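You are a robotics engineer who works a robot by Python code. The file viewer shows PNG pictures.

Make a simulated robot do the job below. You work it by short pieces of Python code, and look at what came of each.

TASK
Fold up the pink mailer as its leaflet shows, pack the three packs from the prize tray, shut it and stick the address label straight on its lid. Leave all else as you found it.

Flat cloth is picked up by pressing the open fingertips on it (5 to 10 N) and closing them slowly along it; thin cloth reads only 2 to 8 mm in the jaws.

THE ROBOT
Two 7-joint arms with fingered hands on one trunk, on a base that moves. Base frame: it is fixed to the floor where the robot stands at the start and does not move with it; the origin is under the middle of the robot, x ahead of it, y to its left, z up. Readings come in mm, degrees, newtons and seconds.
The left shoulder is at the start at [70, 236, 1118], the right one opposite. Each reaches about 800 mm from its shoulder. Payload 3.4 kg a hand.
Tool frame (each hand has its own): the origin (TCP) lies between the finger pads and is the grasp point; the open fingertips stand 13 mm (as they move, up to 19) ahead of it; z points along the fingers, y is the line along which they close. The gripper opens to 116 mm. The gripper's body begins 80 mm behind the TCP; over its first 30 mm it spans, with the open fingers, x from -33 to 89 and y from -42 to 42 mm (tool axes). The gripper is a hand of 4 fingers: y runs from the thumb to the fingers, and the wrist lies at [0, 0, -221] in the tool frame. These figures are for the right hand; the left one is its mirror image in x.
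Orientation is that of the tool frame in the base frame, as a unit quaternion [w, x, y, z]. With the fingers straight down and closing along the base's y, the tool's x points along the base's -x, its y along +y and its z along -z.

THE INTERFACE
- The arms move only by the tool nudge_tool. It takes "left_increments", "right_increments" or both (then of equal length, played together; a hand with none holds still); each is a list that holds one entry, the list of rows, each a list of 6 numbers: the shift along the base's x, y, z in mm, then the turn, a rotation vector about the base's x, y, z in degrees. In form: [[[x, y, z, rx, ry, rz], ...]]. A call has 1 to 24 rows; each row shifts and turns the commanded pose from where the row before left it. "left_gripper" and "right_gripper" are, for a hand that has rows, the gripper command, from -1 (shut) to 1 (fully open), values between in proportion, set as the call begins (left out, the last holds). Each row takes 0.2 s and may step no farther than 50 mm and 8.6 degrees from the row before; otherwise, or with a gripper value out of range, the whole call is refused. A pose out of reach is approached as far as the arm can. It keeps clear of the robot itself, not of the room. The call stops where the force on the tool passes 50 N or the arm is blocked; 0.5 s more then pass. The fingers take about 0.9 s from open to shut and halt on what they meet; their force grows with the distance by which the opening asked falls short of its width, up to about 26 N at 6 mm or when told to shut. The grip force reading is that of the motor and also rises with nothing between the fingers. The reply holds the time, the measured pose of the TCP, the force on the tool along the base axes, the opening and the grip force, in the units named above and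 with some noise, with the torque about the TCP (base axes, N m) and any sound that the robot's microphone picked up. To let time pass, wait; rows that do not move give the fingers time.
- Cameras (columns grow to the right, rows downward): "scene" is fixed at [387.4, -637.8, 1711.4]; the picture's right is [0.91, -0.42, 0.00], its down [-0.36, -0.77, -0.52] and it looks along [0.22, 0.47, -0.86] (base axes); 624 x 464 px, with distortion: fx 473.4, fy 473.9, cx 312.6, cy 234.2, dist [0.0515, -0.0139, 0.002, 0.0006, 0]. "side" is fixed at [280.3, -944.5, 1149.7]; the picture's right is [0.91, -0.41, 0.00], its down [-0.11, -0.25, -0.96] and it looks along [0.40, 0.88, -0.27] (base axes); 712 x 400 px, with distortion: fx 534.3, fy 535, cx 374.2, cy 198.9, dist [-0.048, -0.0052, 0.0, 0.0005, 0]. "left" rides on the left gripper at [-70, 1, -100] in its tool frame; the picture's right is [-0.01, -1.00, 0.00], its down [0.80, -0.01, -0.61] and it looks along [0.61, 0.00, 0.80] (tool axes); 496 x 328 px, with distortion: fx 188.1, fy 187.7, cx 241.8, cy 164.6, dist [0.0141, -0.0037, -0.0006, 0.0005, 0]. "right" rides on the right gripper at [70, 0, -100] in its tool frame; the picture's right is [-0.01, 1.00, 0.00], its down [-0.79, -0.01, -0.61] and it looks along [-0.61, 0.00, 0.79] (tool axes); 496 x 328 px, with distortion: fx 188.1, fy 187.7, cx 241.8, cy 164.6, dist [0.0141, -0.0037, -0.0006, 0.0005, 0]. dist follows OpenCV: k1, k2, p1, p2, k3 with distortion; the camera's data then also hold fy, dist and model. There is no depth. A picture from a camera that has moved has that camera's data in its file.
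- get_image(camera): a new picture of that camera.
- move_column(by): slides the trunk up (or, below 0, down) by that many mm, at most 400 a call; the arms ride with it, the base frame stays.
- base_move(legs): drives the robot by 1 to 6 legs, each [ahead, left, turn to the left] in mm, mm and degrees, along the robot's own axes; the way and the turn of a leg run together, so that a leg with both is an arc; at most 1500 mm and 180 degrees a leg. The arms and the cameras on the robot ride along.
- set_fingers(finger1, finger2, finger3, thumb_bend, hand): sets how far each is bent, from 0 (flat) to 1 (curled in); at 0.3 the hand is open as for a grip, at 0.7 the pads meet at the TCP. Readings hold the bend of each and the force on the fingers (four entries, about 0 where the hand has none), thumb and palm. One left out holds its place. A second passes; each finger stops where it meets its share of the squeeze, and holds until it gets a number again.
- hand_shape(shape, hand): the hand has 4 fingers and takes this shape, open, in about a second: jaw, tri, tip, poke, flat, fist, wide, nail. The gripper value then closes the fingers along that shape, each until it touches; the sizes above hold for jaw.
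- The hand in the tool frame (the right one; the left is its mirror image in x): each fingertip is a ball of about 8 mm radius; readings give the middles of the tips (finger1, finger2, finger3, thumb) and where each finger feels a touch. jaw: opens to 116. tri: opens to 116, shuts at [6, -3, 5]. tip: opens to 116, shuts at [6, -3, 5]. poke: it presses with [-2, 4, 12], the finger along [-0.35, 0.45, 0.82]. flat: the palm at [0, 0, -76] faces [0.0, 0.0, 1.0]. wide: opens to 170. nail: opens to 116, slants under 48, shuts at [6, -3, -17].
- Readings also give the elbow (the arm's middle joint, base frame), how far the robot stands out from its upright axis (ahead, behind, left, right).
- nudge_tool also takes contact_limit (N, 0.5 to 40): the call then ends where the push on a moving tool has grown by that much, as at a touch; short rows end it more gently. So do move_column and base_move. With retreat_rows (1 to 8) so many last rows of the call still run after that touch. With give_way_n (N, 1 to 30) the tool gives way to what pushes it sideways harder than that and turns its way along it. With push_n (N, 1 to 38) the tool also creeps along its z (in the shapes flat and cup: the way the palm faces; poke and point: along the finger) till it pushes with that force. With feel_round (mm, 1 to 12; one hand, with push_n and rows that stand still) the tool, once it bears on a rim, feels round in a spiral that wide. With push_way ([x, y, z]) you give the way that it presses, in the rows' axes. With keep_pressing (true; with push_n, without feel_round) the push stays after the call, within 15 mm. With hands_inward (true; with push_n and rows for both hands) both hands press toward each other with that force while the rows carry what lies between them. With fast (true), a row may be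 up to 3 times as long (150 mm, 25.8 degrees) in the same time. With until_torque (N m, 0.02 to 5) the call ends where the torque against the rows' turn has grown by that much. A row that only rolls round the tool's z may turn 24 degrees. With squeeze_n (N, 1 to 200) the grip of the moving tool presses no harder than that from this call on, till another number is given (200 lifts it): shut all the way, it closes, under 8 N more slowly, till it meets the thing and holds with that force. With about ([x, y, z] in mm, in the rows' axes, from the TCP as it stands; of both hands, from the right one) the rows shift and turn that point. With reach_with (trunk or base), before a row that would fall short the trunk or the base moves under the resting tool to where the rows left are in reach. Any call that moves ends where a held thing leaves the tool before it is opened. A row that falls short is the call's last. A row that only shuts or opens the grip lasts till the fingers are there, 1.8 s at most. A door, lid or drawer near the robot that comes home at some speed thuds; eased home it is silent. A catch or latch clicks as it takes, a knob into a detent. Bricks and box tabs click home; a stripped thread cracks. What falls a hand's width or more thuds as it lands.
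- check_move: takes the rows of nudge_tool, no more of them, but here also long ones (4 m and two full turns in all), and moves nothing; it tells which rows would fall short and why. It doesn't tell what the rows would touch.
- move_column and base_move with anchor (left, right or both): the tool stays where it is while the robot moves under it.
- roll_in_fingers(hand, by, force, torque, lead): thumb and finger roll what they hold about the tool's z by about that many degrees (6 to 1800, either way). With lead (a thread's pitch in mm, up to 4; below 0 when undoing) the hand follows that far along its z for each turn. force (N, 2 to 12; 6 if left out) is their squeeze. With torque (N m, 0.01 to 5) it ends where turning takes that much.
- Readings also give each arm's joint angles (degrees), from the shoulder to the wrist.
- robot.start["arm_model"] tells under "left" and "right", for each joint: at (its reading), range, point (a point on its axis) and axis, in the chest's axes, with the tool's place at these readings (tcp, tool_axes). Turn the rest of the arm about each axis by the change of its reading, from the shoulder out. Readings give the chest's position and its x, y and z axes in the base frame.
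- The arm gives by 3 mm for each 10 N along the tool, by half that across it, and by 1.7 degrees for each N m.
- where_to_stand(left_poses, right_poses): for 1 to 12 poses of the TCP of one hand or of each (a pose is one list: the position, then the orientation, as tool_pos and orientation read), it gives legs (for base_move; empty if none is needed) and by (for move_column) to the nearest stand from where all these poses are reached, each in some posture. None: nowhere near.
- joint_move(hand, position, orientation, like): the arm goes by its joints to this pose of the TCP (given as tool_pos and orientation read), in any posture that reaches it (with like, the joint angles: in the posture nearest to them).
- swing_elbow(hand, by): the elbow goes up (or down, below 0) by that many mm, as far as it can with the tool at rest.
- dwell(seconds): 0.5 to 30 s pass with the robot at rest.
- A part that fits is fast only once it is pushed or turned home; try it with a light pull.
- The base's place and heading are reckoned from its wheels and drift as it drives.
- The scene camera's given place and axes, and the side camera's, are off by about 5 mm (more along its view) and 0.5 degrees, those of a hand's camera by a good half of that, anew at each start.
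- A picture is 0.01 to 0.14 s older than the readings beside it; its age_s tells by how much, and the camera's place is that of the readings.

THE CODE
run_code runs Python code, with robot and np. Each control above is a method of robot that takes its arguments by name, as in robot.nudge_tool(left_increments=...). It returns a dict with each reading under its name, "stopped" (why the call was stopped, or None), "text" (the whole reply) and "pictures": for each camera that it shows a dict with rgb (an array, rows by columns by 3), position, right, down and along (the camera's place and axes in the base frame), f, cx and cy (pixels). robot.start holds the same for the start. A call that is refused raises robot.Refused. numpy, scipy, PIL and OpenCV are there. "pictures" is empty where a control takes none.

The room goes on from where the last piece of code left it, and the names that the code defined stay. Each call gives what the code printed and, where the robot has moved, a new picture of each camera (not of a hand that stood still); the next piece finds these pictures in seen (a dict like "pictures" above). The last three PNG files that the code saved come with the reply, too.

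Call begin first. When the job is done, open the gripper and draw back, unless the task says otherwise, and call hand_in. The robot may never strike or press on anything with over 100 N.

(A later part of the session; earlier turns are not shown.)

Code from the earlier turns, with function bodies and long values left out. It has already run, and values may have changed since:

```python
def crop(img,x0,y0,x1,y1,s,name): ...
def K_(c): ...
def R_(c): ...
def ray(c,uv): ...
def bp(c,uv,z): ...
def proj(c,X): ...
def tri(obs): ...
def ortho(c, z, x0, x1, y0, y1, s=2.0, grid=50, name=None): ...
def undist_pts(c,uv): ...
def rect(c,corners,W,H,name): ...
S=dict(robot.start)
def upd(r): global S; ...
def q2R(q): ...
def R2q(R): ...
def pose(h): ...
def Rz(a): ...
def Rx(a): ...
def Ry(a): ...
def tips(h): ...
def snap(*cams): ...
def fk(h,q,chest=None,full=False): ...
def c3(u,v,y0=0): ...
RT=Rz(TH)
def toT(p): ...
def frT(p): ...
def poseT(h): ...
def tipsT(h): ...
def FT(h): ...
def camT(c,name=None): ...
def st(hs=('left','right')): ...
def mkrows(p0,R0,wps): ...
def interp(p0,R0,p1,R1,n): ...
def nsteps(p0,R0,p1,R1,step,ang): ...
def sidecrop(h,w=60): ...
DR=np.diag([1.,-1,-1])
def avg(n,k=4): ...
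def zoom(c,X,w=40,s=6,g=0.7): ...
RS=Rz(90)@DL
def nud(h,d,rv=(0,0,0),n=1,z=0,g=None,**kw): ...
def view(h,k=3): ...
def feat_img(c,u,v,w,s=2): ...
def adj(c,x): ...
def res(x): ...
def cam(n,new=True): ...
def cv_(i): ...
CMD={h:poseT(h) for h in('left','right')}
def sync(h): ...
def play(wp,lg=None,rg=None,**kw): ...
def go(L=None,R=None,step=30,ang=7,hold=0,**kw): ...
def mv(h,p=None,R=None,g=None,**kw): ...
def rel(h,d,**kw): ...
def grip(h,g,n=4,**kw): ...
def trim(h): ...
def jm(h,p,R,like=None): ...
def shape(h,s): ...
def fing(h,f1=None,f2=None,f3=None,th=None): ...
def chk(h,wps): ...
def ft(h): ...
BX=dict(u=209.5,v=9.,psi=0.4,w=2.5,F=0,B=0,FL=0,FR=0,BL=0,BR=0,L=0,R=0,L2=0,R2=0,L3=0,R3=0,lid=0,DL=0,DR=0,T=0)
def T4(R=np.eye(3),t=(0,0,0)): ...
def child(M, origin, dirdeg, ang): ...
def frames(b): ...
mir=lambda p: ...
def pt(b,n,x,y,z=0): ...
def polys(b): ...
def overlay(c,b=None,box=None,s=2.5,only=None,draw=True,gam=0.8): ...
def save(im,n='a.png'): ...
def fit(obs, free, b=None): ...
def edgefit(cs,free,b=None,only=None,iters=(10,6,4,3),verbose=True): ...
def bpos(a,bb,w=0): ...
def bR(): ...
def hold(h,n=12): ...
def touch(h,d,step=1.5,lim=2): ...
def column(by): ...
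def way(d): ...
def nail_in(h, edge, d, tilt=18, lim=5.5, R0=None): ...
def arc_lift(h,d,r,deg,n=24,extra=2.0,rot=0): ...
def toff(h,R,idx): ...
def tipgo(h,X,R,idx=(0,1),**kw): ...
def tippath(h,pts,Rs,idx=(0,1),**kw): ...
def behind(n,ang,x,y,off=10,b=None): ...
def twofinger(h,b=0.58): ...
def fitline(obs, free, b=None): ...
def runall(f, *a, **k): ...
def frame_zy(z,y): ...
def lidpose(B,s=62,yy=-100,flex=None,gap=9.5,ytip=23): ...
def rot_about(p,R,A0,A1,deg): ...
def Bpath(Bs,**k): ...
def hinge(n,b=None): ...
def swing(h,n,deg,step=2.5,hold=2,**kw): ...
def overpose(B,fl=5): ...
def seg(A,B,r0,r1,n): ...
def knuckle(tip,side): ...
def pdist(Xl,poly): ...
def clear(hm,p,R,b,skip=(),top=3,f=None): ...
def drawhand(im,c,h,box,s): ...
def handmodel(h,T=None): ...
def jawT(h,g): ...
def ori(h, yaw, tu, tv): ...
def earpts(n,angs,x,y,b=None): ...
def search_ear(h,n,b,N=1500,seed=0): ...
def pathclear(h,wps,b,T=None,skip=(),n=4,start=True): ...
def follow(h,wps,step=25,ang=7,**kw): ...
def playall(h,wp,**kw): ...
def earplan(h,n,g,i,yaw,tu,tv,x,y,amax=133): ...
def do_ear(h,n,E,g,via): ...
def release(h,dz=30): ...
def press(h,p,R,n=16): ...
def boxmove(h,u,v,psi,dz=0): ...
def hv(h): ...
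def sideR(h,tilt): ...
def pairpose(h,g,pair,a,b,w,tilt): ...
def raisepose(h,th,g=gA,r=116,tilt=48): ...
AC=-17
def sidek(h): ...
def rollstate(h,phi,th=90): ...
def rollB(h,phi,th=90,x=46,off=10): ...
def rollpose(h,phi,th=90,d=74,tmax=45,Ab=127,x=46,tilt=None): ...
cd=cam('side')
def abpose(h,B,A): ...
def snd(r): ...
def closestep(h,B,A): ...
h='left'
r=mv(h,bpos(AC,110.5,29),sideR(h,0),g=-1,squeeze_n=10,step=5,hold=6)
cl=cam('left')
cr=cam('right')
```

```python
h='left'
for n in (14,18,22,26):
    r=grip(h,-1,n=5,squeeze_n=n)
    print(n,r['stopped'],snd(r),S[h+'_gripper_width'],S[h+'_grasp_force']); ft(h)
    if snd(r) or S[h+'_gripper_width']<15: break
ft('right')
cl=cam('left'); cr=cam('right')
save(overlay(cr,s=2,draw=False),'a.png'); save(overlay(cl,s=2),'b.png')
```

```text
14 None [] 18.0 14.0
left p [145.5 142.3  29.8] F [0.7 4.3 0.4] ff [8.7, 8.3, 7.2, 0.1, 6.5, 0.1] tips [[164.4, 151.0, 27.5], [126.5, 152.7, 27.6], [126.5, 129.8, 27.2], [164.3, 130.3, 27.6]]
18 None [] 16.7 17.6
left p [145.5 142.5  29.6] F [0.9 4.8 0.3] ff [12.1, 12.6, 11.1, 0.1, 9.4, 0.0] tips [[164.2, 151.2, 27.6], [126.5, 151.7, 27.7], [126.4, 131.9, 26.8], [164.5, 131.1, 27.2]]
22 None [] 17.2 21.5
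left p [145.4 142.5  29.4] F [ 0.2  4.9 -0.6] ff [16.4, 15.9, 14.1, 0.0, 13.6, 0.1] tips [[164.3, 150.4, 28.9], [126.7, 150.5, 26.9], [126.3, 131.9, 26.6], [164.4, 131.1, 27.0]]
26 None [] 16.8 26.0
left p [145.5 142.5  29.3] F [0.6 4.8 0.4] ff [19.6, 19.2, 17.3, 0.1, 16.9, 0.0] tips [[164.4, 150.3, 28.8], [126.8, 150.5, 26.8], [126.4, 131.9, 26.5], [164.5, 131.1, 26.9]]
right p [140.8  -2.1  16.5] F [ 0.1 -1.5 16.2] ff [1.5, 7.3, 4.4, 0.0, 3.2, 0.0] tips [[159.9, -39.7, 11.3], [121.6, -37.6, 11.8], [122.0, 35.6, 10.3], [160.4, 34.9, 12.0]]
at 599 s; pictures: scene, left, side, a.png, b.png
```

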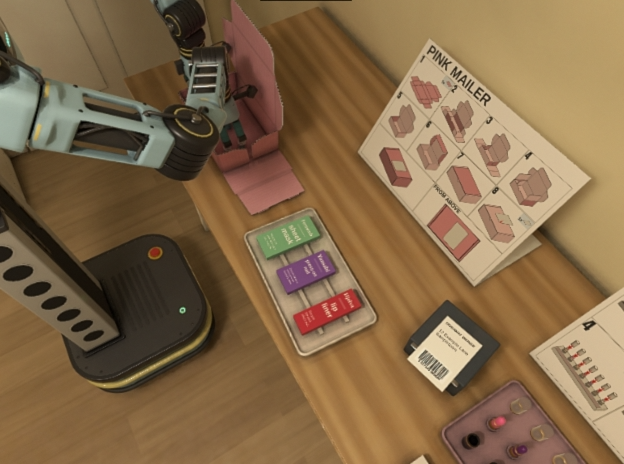

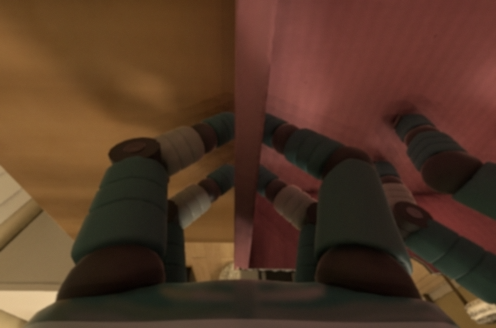

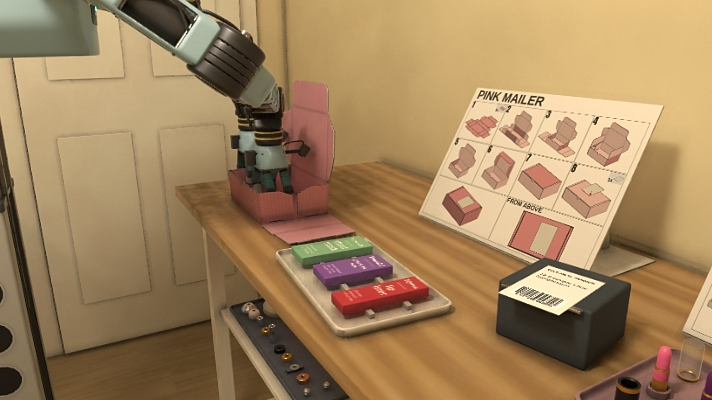

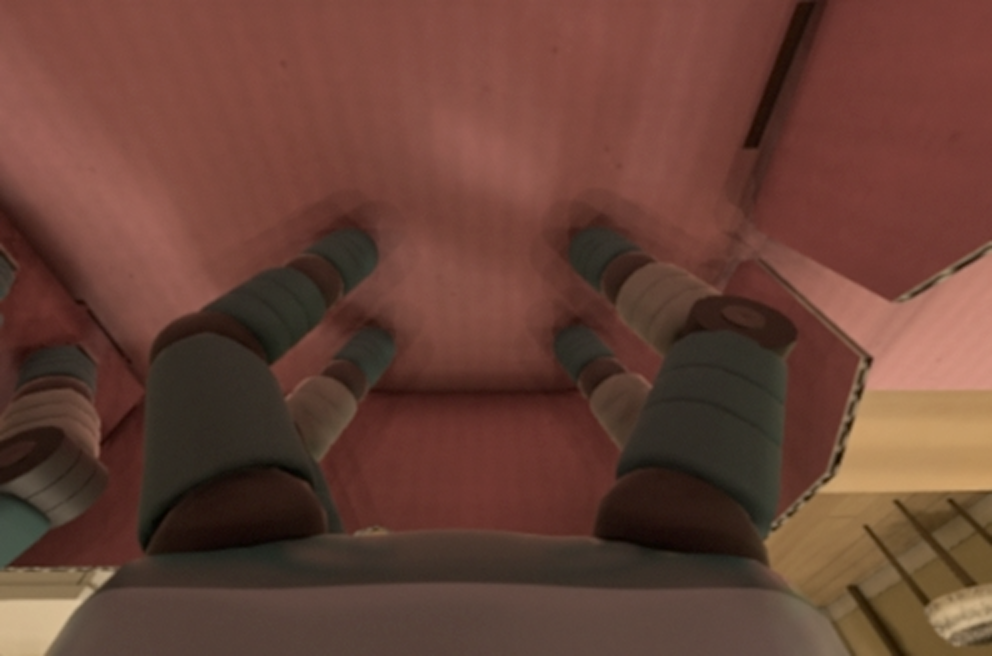

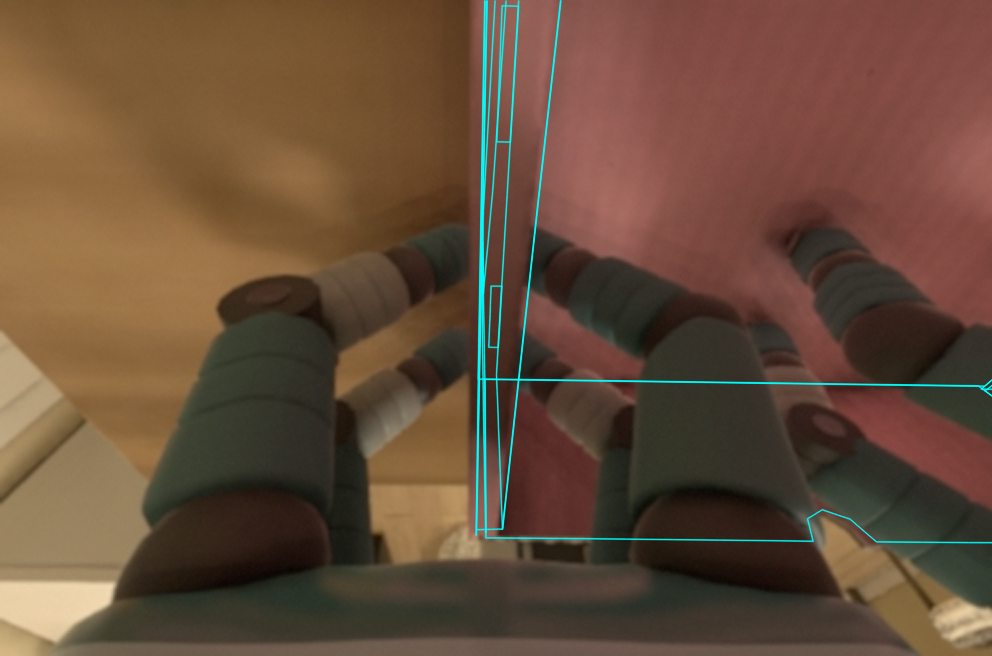

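```python
h='left'
print([k for k in r.keys()])
r=grip(h,0,n=4,squeeze_n=200); print(r['stopped'],snd(r)); ft(h)
r=runall(mv,h,bpos(AC,111,105),sideR(h,0),step=15,hold=2); print(snd(r)); trim(h)
cl=cam('left'); cr=cam('right'); cs=cam('scene')
save(overlay(cr,s=2,draw=False),'a.png'); save(overlay(cl,s=2),'b.png'); save(overlay(cs,box=(130,0,330,220),s=4),'c.png')
```

```text
['stopped', 'text', 't', 'left_tool_pos', 'left_orientation', 'left_ft_force', 'left_mean force', 'left_torque', 'left_gripper_width', 'left_grasp_force', 'left_shape', 'left_bend', 'left_finger forces', 'left_fingertips', 'left_touch', 'left_joint angles', 'left_elbow', 'right_tool_pos', 'right_orientation', 'right_ft_force', 'right_mean force', 'right_still pressing with', 'right_torque', 'right_gripper_width', 'right_grasp_force', 'right_shape', 'right_bend', 'right_finger forces', 'right_fingertips', 'right_touch', 'right_joint angles', 'right_elbow', "left joints allow a turn about the tool's z of", 'trunk travel left (down, up)', 'robot x, y, heading', 'stands out', 'chest position', 'chest axes', 'pictures']
  >> heard: click, click, click, click
None ['heard: click, click, click, click']
left p [144.4 142.6  28. ] F [-0.8  0.9  0.1] ff [0.1, 0.0, 0.0, 0.0, 0.1, 0.0] tips [[162.8, 178.8, 23.9], [125.8, 179.2, 22.9], [125.6, 105.3, 23.2], [163.4, 105.5, 24.5]]
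[]
trim left [0.  3.1 2.6] [0.2 0.1 0.3]
at 605 s; pictures: scene, left, side, a.png, b.png, c.png
```

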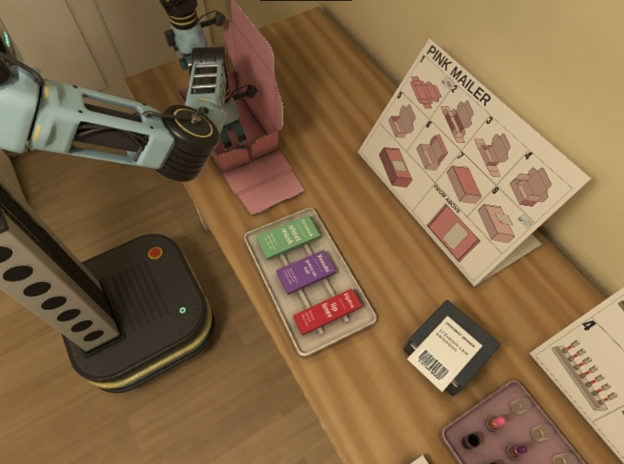

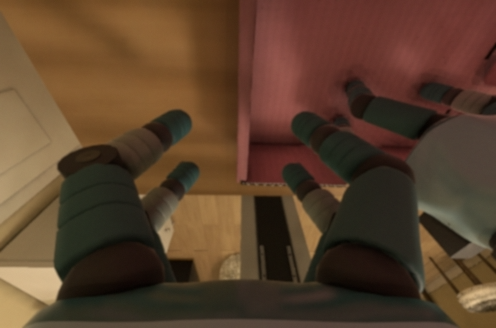

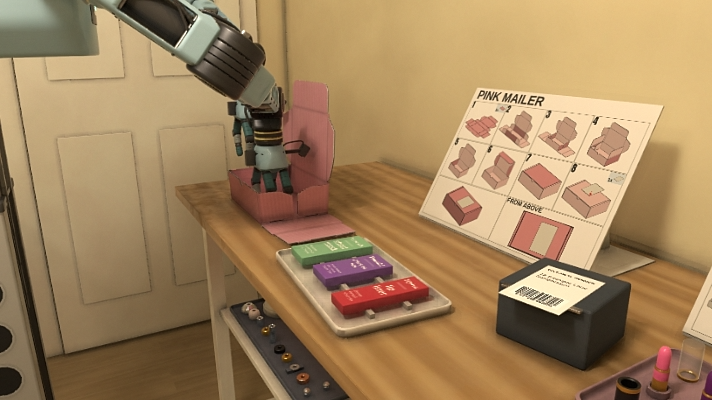

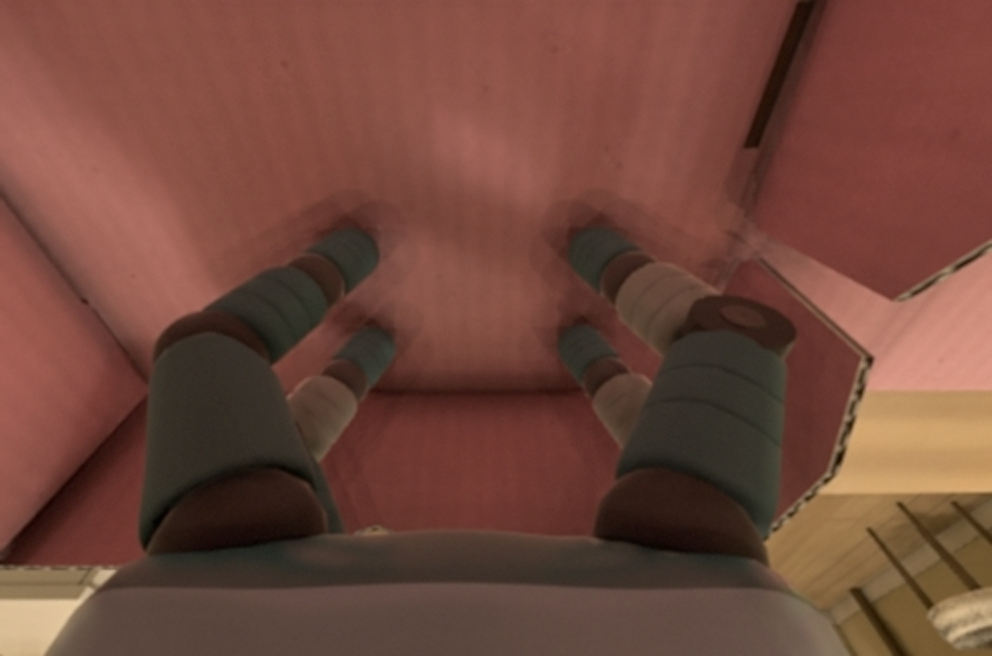

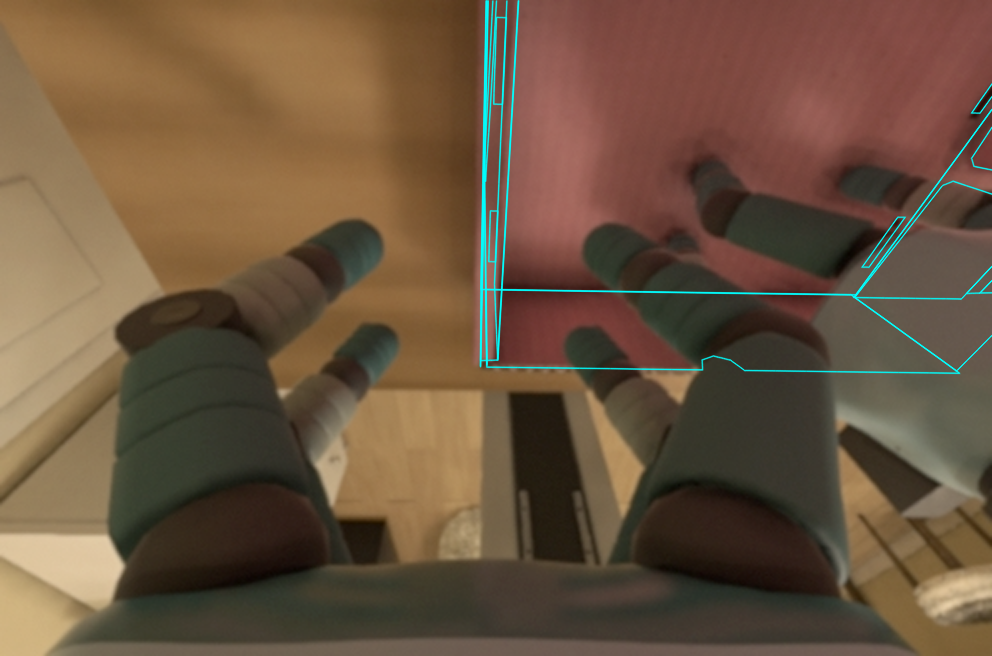

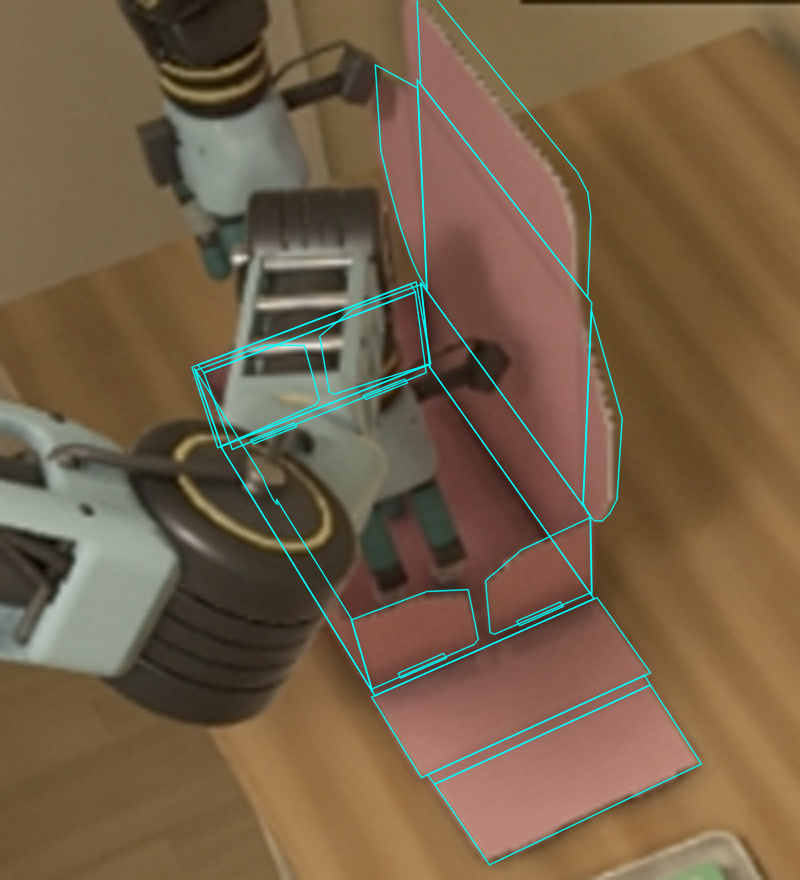

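```python
runall(mv,'left',bpos(-45,150,130),sideR('left',0),step=15)
release('right',30)
runall(mv,'right',bpos(-35,-35,110),DR,step=15)
runall(mv,'right',bpos(-50,-150,150),DR,step=20,hold=2)
st()
cs=avg('scene'); cd=avg('side'); cr=cam('right'); cl=cam('left')
BX.update(B=89.5,F=90,L=90,L2=90,L3=90,FL=90,BL=90)
b=edgefit([cs,cd,cr],['u','v','psi','lid','DR','DL','T'],only=['lid','T','DL','DR','R','R3','F'])
save(overlay(cs,b,box=(130,0,330,220),s=4),'a.png'); save(overlay(cr,b,s=2),'b.png'); save(overlay(cd,b,box=(190,60,390,260),s=4),'c.png')
```

```text
off by right [-1.  -1.6 -7.3]
trim right [-1.  -1.5 -7.3] [0. 0. 0.]
left p [118.6 178.4 129.1] z [0.0, -0.0, -1.0] y [0.01, 1.0, -0.0] F [-0.6 -0.1  0.1] w 56.8 ff [0.0, 0.0, 0.0, 0.0, 0.1, 0.1] 
   q [98.6, 37.7, -126.1, 110.5, -94.8, 58.8, -18.1] elb [  9.3 414.7 509.4]
right p [ 111.5 -123.   149.2] z [-0.0, 0.0, -1.0] y [0.01, -1.0, -0.0] F [ 0.   0.4 -0.9] w 59.0 ff [0.0, 0.0, 0.0, 0.1, 0.1, 0.0] 
   q [59.4, 47.3, -78.1, 114.2, -112.9, 88.1, -25.4] elb [ -40.3 -386.1  389. ]
edgefit 288 {'u': 161.8, 'v': 26.3, 'psi': -0.0, 'lid': -4.3, 'DR': 13.2, 'DL': -2.6, 'T': 0.9} med 0.44
at 612 s; pictures: scene, right, left, side, a.png, b.png, c.png
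```

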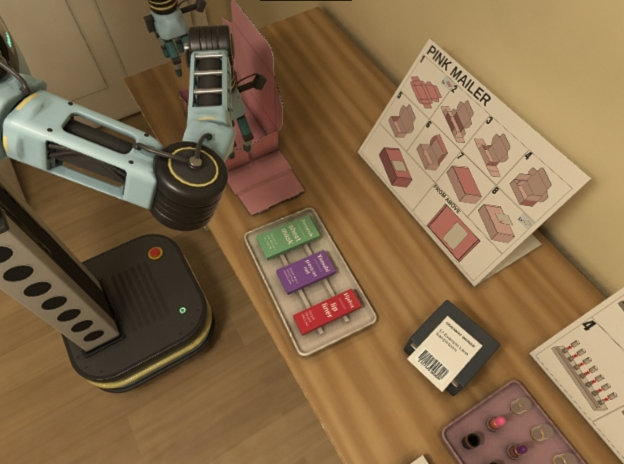

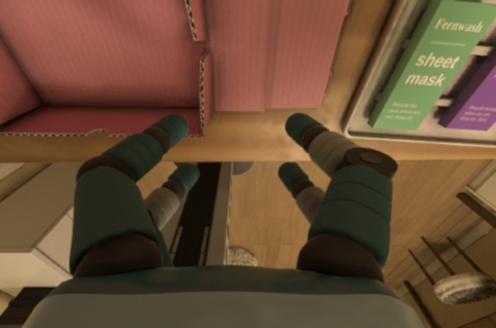

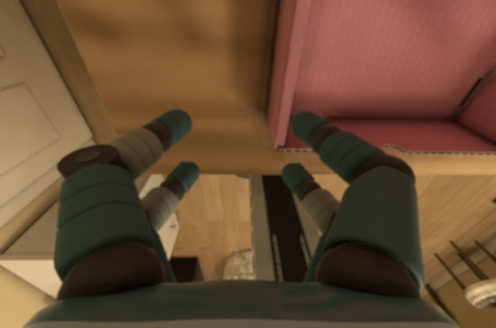

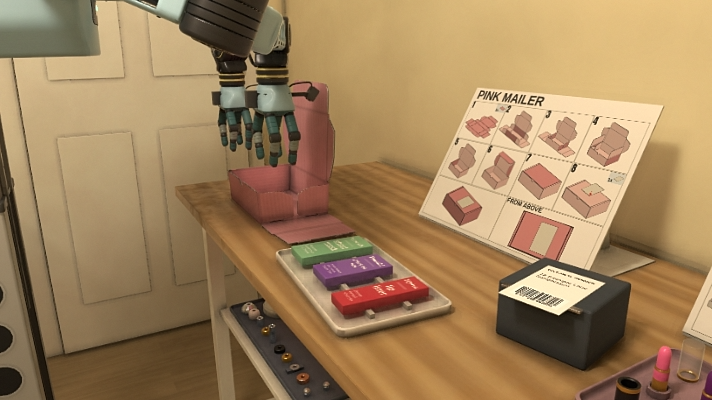

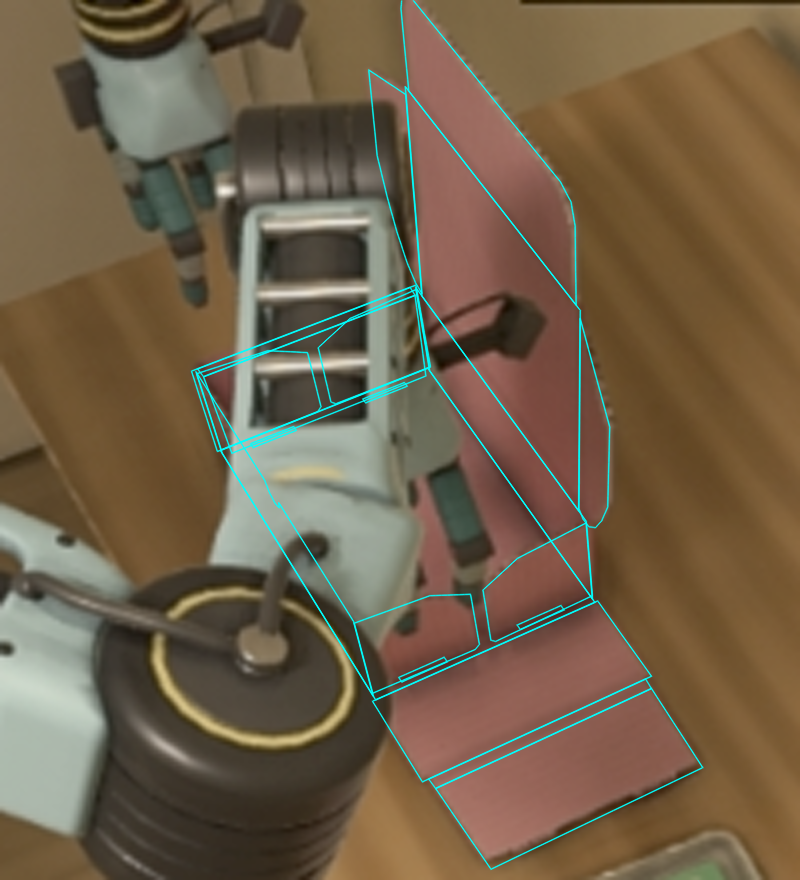

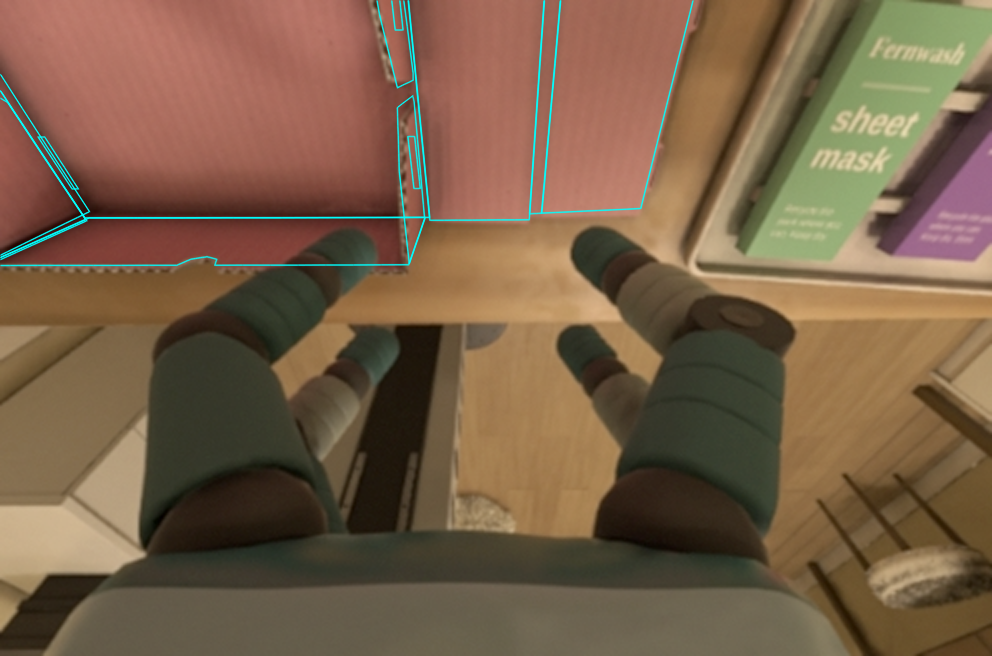

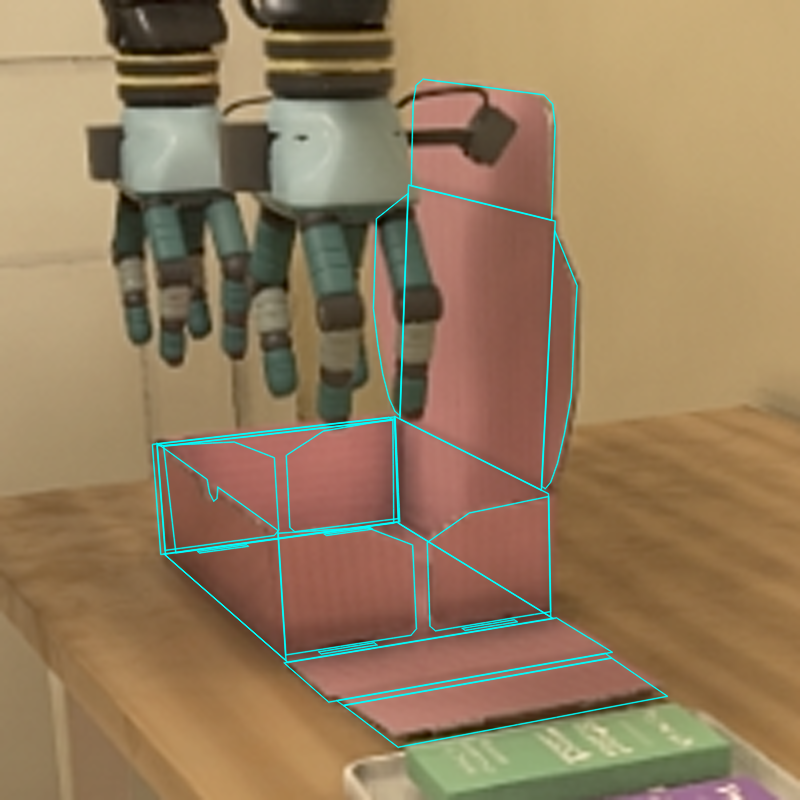

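```python
BX.update(u=162.3,v=28.2,psi=-0.1,lid=-4.3,DR=13.2,DL=-2,T=0,BR=91)
def flappose(h,n,x,y,tilt,b=None):
    M=frames(b or BX)[n]; sg=1 if n=='DR' else -1
    z=-(np.cos(np.radians(tilt))*sg*M[:3,1]+np.sin(np.radians(tilt))*M[:3,0]); R=frame_zy(z,M[:3,2])
    return (M@[x,sg*y,-1,1])[:3]-5*z,R
h='right'
p,R=flappose(h,'DR',33,100,35); H0,H1=hinge('DR')
print(p,R.round(2))
print(clear(handmodel(h,jawT(h,-0.5)),p,R,BX,top=5))
wp=[(p-R[:,2]*70,R),(p,R)]+[rot_about(p,R,H0,H1,a) for a in (-16,-32,-48)]
b2=dict(BX,DR=13.2-48); print(np.round(wp[-1][0]-flappose(h,'DR',33,100,35,b2)[0],1))
print(clear(handmodel(h,jawT(h,-0.95)),*wp[-1],b2,top=5))
print(chk(h,wp))
mid=(np.array([120,-190,230.]),R)
print(pathclear(h,[mid,wp[0],wp[1]],BX,jawT(h,-0.5),n=8))
print(pathclear('left',[(bpos(-30,35,125),sideR('left',0)),(bpos(-26,35,18),sideR('left',0))],BX,jawT('left',0),n=8))
```

```text
[ 237.7 -110.6  174.8] [[-0.2 -1.   0.1]
 [-0.8  0.2  0.6]
 [-0.6  0.1 -0.8]]
[(13.5, 'tip0', 'DR'), (19.6, 'tip1', 'lid'), (34.7, 'tip1', 'T'), (90.7, 'tip0', 'BR'), (90.7, 'tip3', 'B')]
[-0. -0. -0.]
[(0.4, 'tip2', 'DR'), (10.2, 'tip1', 'lid'), (27.9, 'dist2', 'T'), (88.9, 'tip0', 'B'), (90.2, 'tip0', 'BR')]
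right hand would fall short: row 5 (row 5: the arm is stretched; short by 4.0 mm and 4.0 degrees; the last pose is in reach with the trunk moved by -50.0 mm; with reach_with the robot looks for a place from which the rows are in reach)
right fingertips at the last pose, as now bent (base frame): [[648.0, 47.0, 959.0], [630.0, 71.0, 982.0], [687.0, 119.0, 978.0], [706.0, 96.0, 954.0]]
[(64.3, 'prox3', 'DR'), (39.1, 'tip0', 'DR'), (13.5, 'tip0', 'DR')]
[(25.6, 'cam', 'T'), (2.5, 'tip0', 'base')]
at 612 s; pictures: scene, side
```

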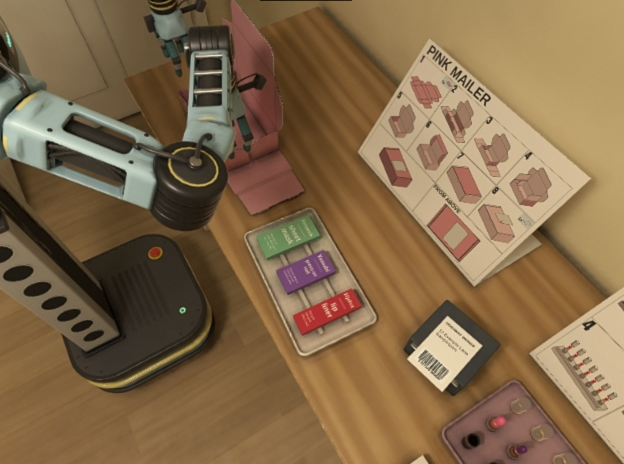

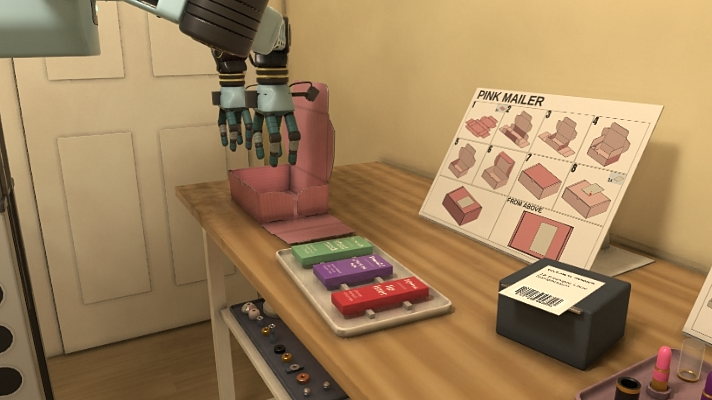

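```python
column(-50)
h='right'; p,R=flappose(h,'DR',33,100,35)
runall(mv,h,np.array([120,-190,230.]),R,g=-0.5)
runall(mv,'left',bpos(-30,35,125),sideR('left',0),step=20)
press('left',bpos(-26,35,18),sideR('left',0),18)
follow(h,[(p-R[:,2]*70,R)],step=20); runall(mv,h,p,R,step=10,hold=2); st()
cr=cam('right'); cs=cam('scene'); cd=cam('side')
save(overlay(cs,box=(130,0,330,220),s=4),'a.png'); save(overlay(cr,s=2),'b.png')
```

```text
chest w [-289.4   31.2  443.5]
  off by right [-1.2 -4.8 -1.8]
left p [137.6  63.7  16.8] F [-0.3  0.5 18.6] ff [3.1, 5.2, 7.0, 0.0, 3.2, 0.0] tips [[156.7, 99.2, 11.9], [118.8, 100.9, 11.4], [118.0, 27.9, 11.7], [156.8, 27.1, 11.5]]
left p [137.8  63.3  16.7] z [0.0, 0.0, -1.0] y [0.0, 1.0, 0.0] F [-1.3 -0.7 17. ] w 57.5 ff [2.3, 3.7, 7.3, 0.1, 3.4, 0.0] 
   q [85.6, 12.5, -122.5, 86.4, -92.8, 56.3, -14.1] elb [ 50.8 304.2 407.2]
right p [ 238.  -112.9  172.3] z [0.06, 0.55, -0.83] y [-0.97, 0.23, 0.08] F [ 0.5 -0.   0.7] w 28.9 ff [0.1, 0.1, 0.0, 0.0, 0.1, 0.1] 
   q [58.0, 46.9, -60.6, 88.6, -85.5, 71.9, 46.9] elb [ -42.2 -388.5  348.4]
at 631 s; pictures: scene, right, left, side, a.png, b.png
```

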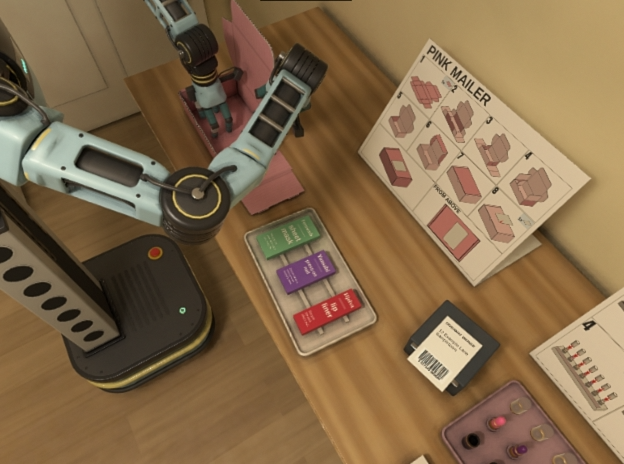

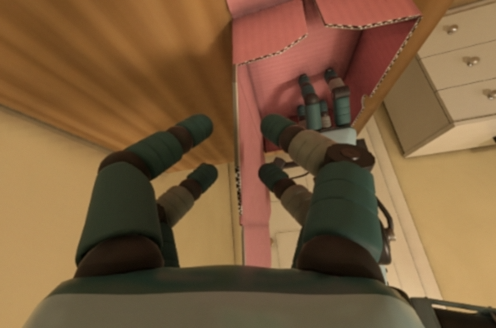

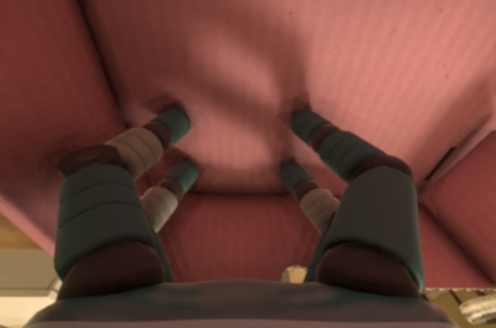

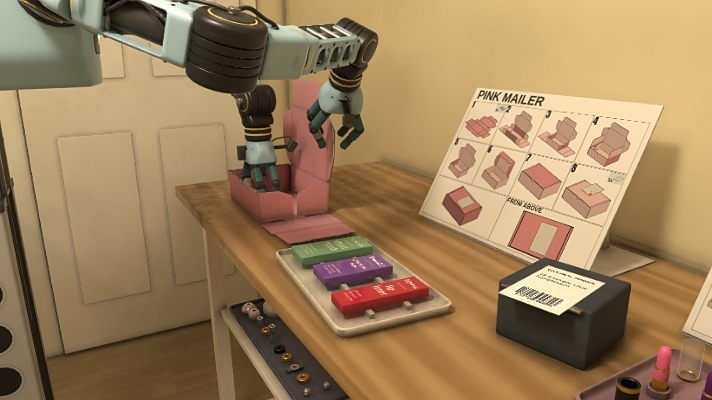

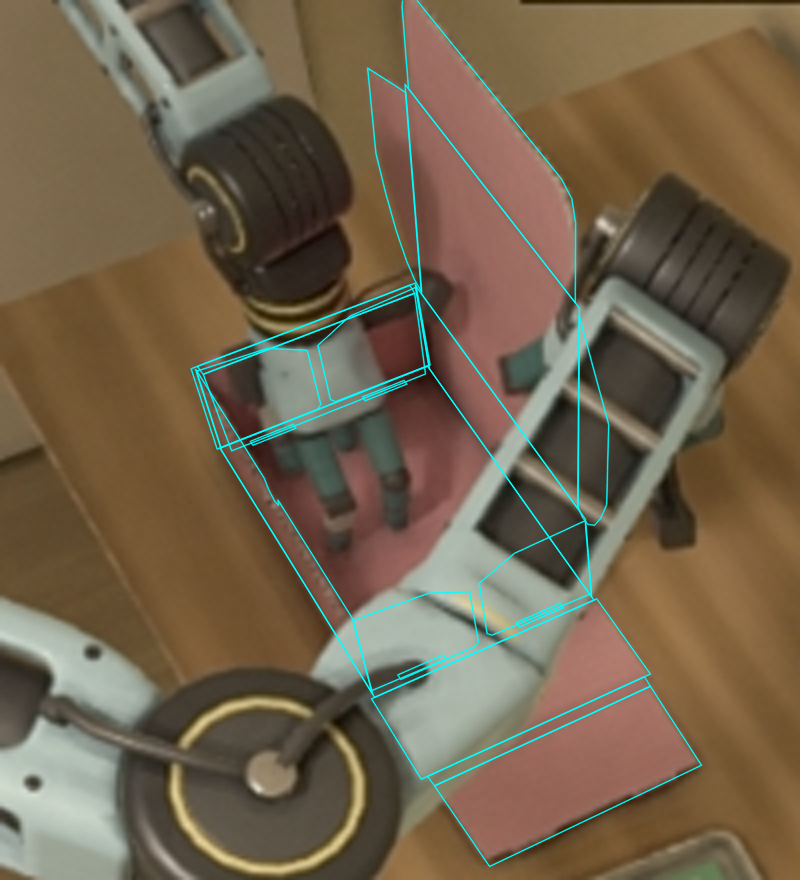

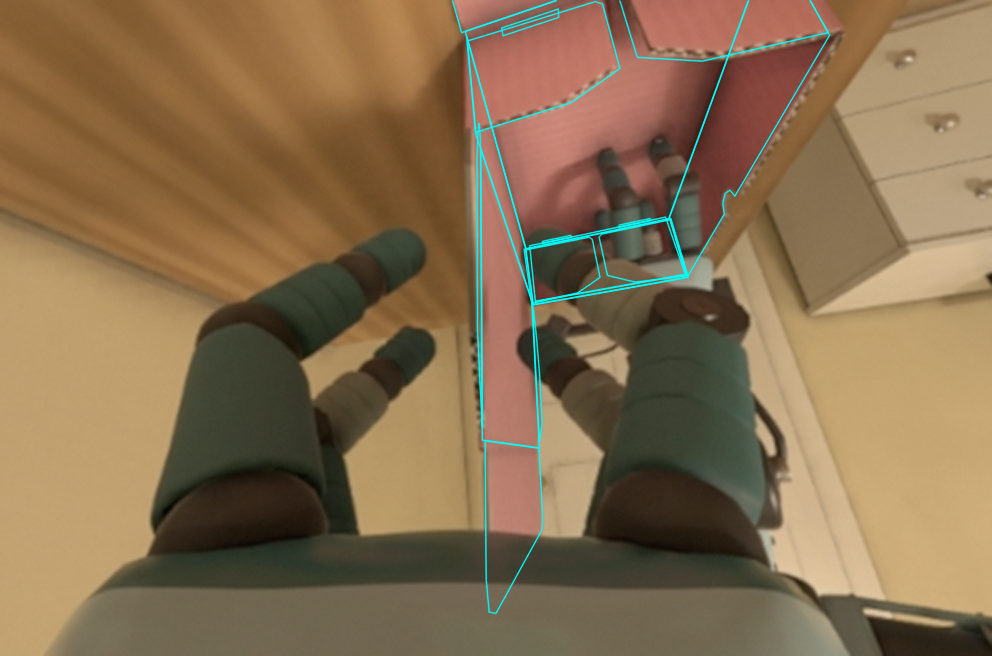

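```python
h='right'; trim(h); p,R=flappose(h,'DR',33,100,35); mv(h,p,R,step=5,hold=1)
r=grip(h,-1,n=4,squeeze_n=16); ft(h)
H0,H1=hinge('DR')
for a0 in (0,-15,-30):
    wp=[rot_about(p,R,H0,H1,a0-a) for a in (5,10,15,15)]
    r=playall(h,wp); print(a0-15,r['stopped'],np.array(S[h+'_torque'])@RT); ft(h)
cr=cam('right'); save(overlay(cr,dict(BX,DR=-32),s=2),'a.png')
wp=[rot_about(p,R,H0,H1,a) for a in (-40,-35,-30,-25,-20,-15,-12,-12)]
r=playall(h,wp); print(r['stopped'],np.array(S[h+'_torque'])@RT)
r=grip(h,-0.4,n=4,squeeze_n=200); ft(h); ft('left')
cr=cam('right'); save(overlay(cr,dict(BX,DR=0),s=2),'b.png')
```

```text
trim right [ 0.3 -2.  -2.4] [-0.4  0.2 -0. ]
right p [ 235.9 -110.6  173.2] F [ 0.3 -0.1  1.2] ff [14.9, 14.2, 13.4, 0.0, 15.8, 0.1] tips [[224.8, -122.1, 159.8], [233.5, -91.7, 180.3], [247.8, -94.7, 178.7], [237.5, -125.2, 158.3]]
-15 None [-0.  -0.  -0.1]
right p [ 245.  -111.7  174.3] F [-0.4 -0.8  0.7] ff [16.5, 13.3, 14.4, 0.0, 15.6, 0.1] tips [[237.2, -125.3, 160.7], [239.3, -94.3, 182.8], [252.5, -93.4, 180.2], [250.2, -125.1, 159.0]]
-30 None [-0.1  0.  -0.1]
right p [ 253.6 -110.5  173.6] F [-0.3  0.1  1. ] ff [17.4, 12.9, 14.4, 0.0, 15.8, 0.1] tips [[249.2, -124.3, 159.3], [243.6, -95.4, 182.4], [256.1, -91.0, 179.9], [262.0, -121.8, 158.0]]
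-45 None [-0.1 -0.  -0.1]
right p [ 264.  -105.6  173.3] F [ 0.2 -2.5 -0.8] ff [18.4, 13.0, 14.4, 0.0, 16.0, 0.0] tips [[263.3, -119.7, 158.7], [250.4, -93.8, 182.4], [261.3, -86.2, 180.0], [274.0, -114.4, 158.1]]
None [-0. -0.  0.]
right p [ 244.  -110.8  176. ] F [-0.  -0.1  0.3] ff [0.0, 0.1, 0.0, 0.0, 0.0, 0.0] tips [[217.8, -122.9, 163.3], [219.7, -92.8, 186.7], [270.2, -93.5, 181.7], [268.6, -123.9, 159.4]]
left p [139.7  65.   15.6] F [ 0.7  0.2 17.8] ff [3.0, 5.9, 4.4, 0.0, 4.3, 0.0] tips [[158.6, 101.0, 10.1], [120.5, 102.9, 11.0], [120.9, 28.4, 10.9], [158.9, 27.9, 10.6]]
at 644 s; pictures: scene, right, side, a.png, b.png
```

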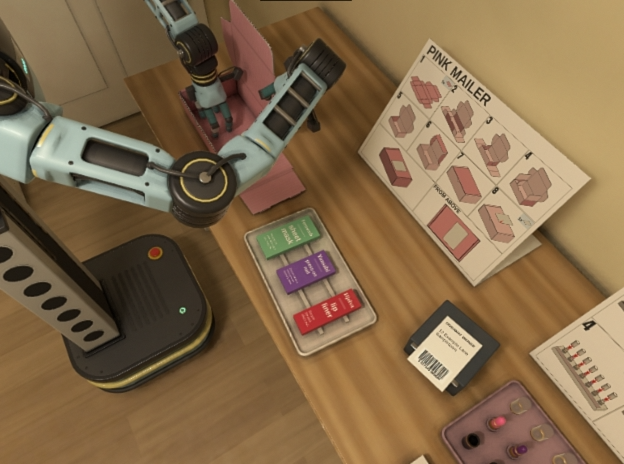

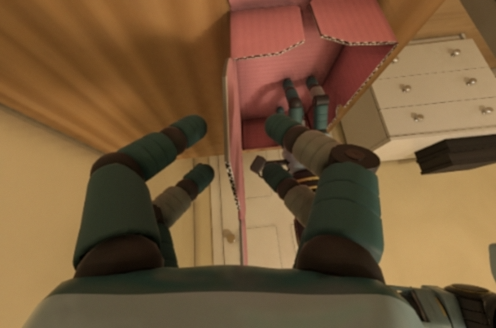

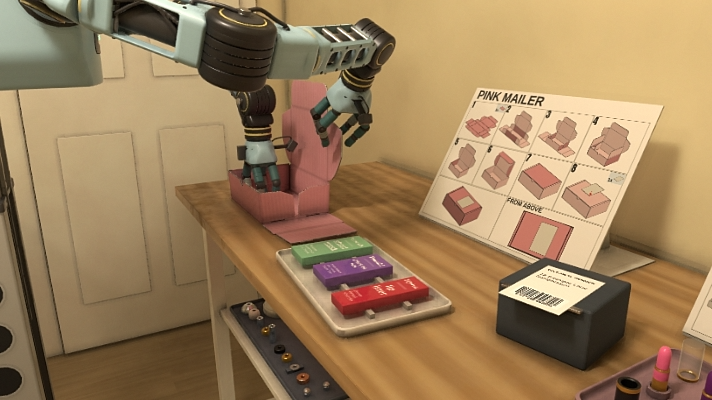

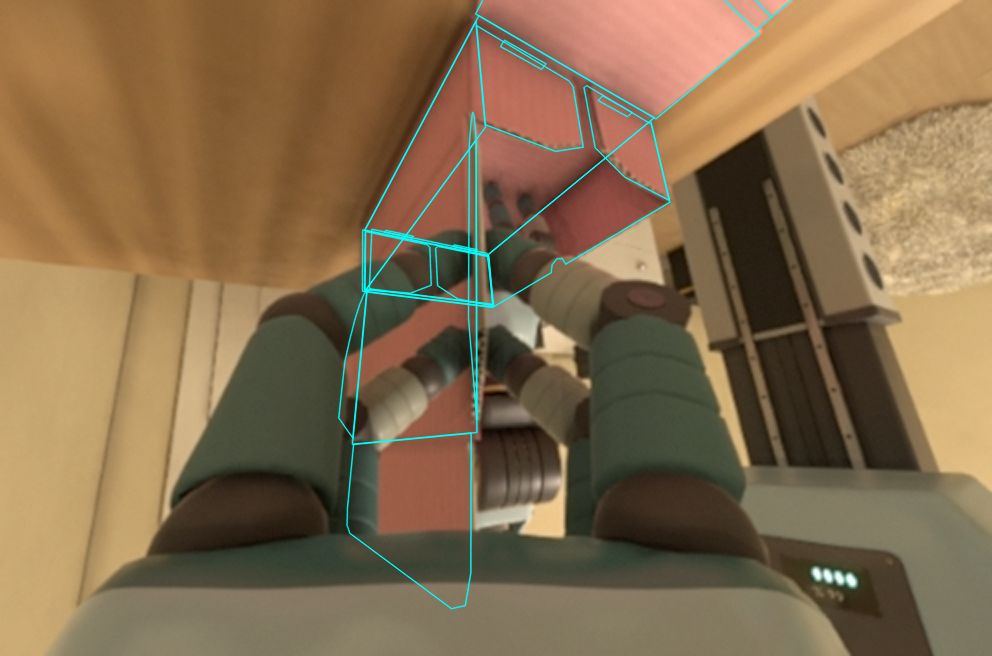

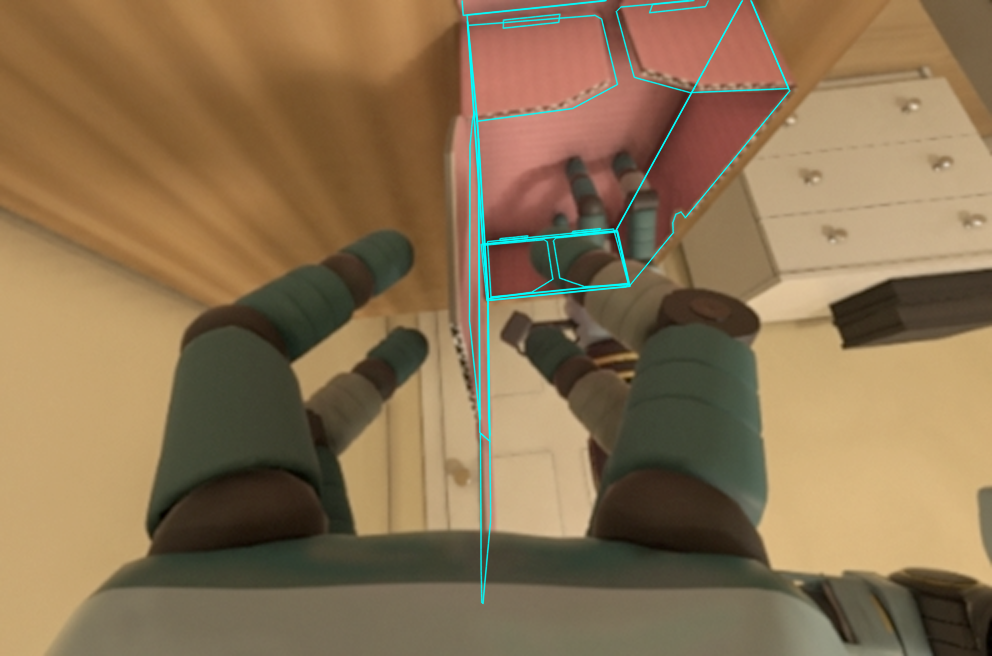

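```python
BX['DR']=-4
h='right'; p,R=CMD[h]
runall(mv,h,p-R[:,2]*75,R,step=20)
follow(h,[(np.array([140,-230,200.]),flappose(h,'DR',33,100,35,dict(BX,DR=13))[1]),(np.array([140,-250,170.]),sideR(h,30))],g=0.45)
release('left',30)
runall(mv,'left',bpos(-35,35,105),sideR('left',0),step=15)
print(pathclear('left',[(bpos(-73.5,40,105),bR()@RS),(bpos(-74.5,40,45),bR()@RS)],BX,jawT('left',-0.4),n=8))
runall(mv,'left',bpos(-74.5,40,105),bR()@RS,g=-0.4,hold=2); trim('left'); trim('right'); st()
cs=avg('scene'); cd=avg('side'); cr=cam('right'); cl=cam('left')
b=edgefit([cs,cd,cr,cl],['u','v','psi','lid','DR'],only=['lid','T','DL','DR','R','F','L'])
save(overlay(cs,b,box=(130,0,330,220),s=4),'a.png'); save(overlay(cl,b,s=2),'b.png'); save(overlay(cr,b,s=2),'c.png')
```

```text
off by left [-2.9  0.1 -6.6]
trim left [-3.1 -0.2 -6.5] [ 0.  -0.   0.2]
[(20.6, 'tip1', 'F'), (15.9, 'tip0', 'F')]
trim left [ 1.3 -1.6 -0.5] [-0.1  0.2  0. ]
trim right [ 0.1 -0.4  1.5] [ 0.1  0.1 -0. ]
left p [ 89.2  66.8 104.6] z [-0.0, -0.0, -1.0] y [-1.0, 0.0, 0.0] F [ 1.6 -0.7 -0.1] w 33.9 ff [0.1, 0.0, 0.0, 0.0, 0.0, 0.0] 
   q [98.7, 19.7, -119.5, 108.5, -90.3, 62.2, 86.7] elb [ 46.  336.8 469.8]
right p [ 140.1 -250.4  171.5] z [-0.0, 0.5, -0.87] y [-0.0, -0.87, -0.5] F [ 0.6 -1.1 -0.6] w 82.9 ff [0.0, 0.1, 0.0, 0.1, 0.0, 0.1] 
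   q [42.2, 75.4, -49.6, 104.6, -74.2, 74.6, -69.2] elb [-148.3 -463.6  386.6]
edgefit 318 {'u': 162.1, 'v': 27.3, 'psi': 0.4, 'lid': -3.6, 'DR': -4.5} med 0.38
at 658 s; pictures: scene, right, left, side, a.png, b.png, c.png
```

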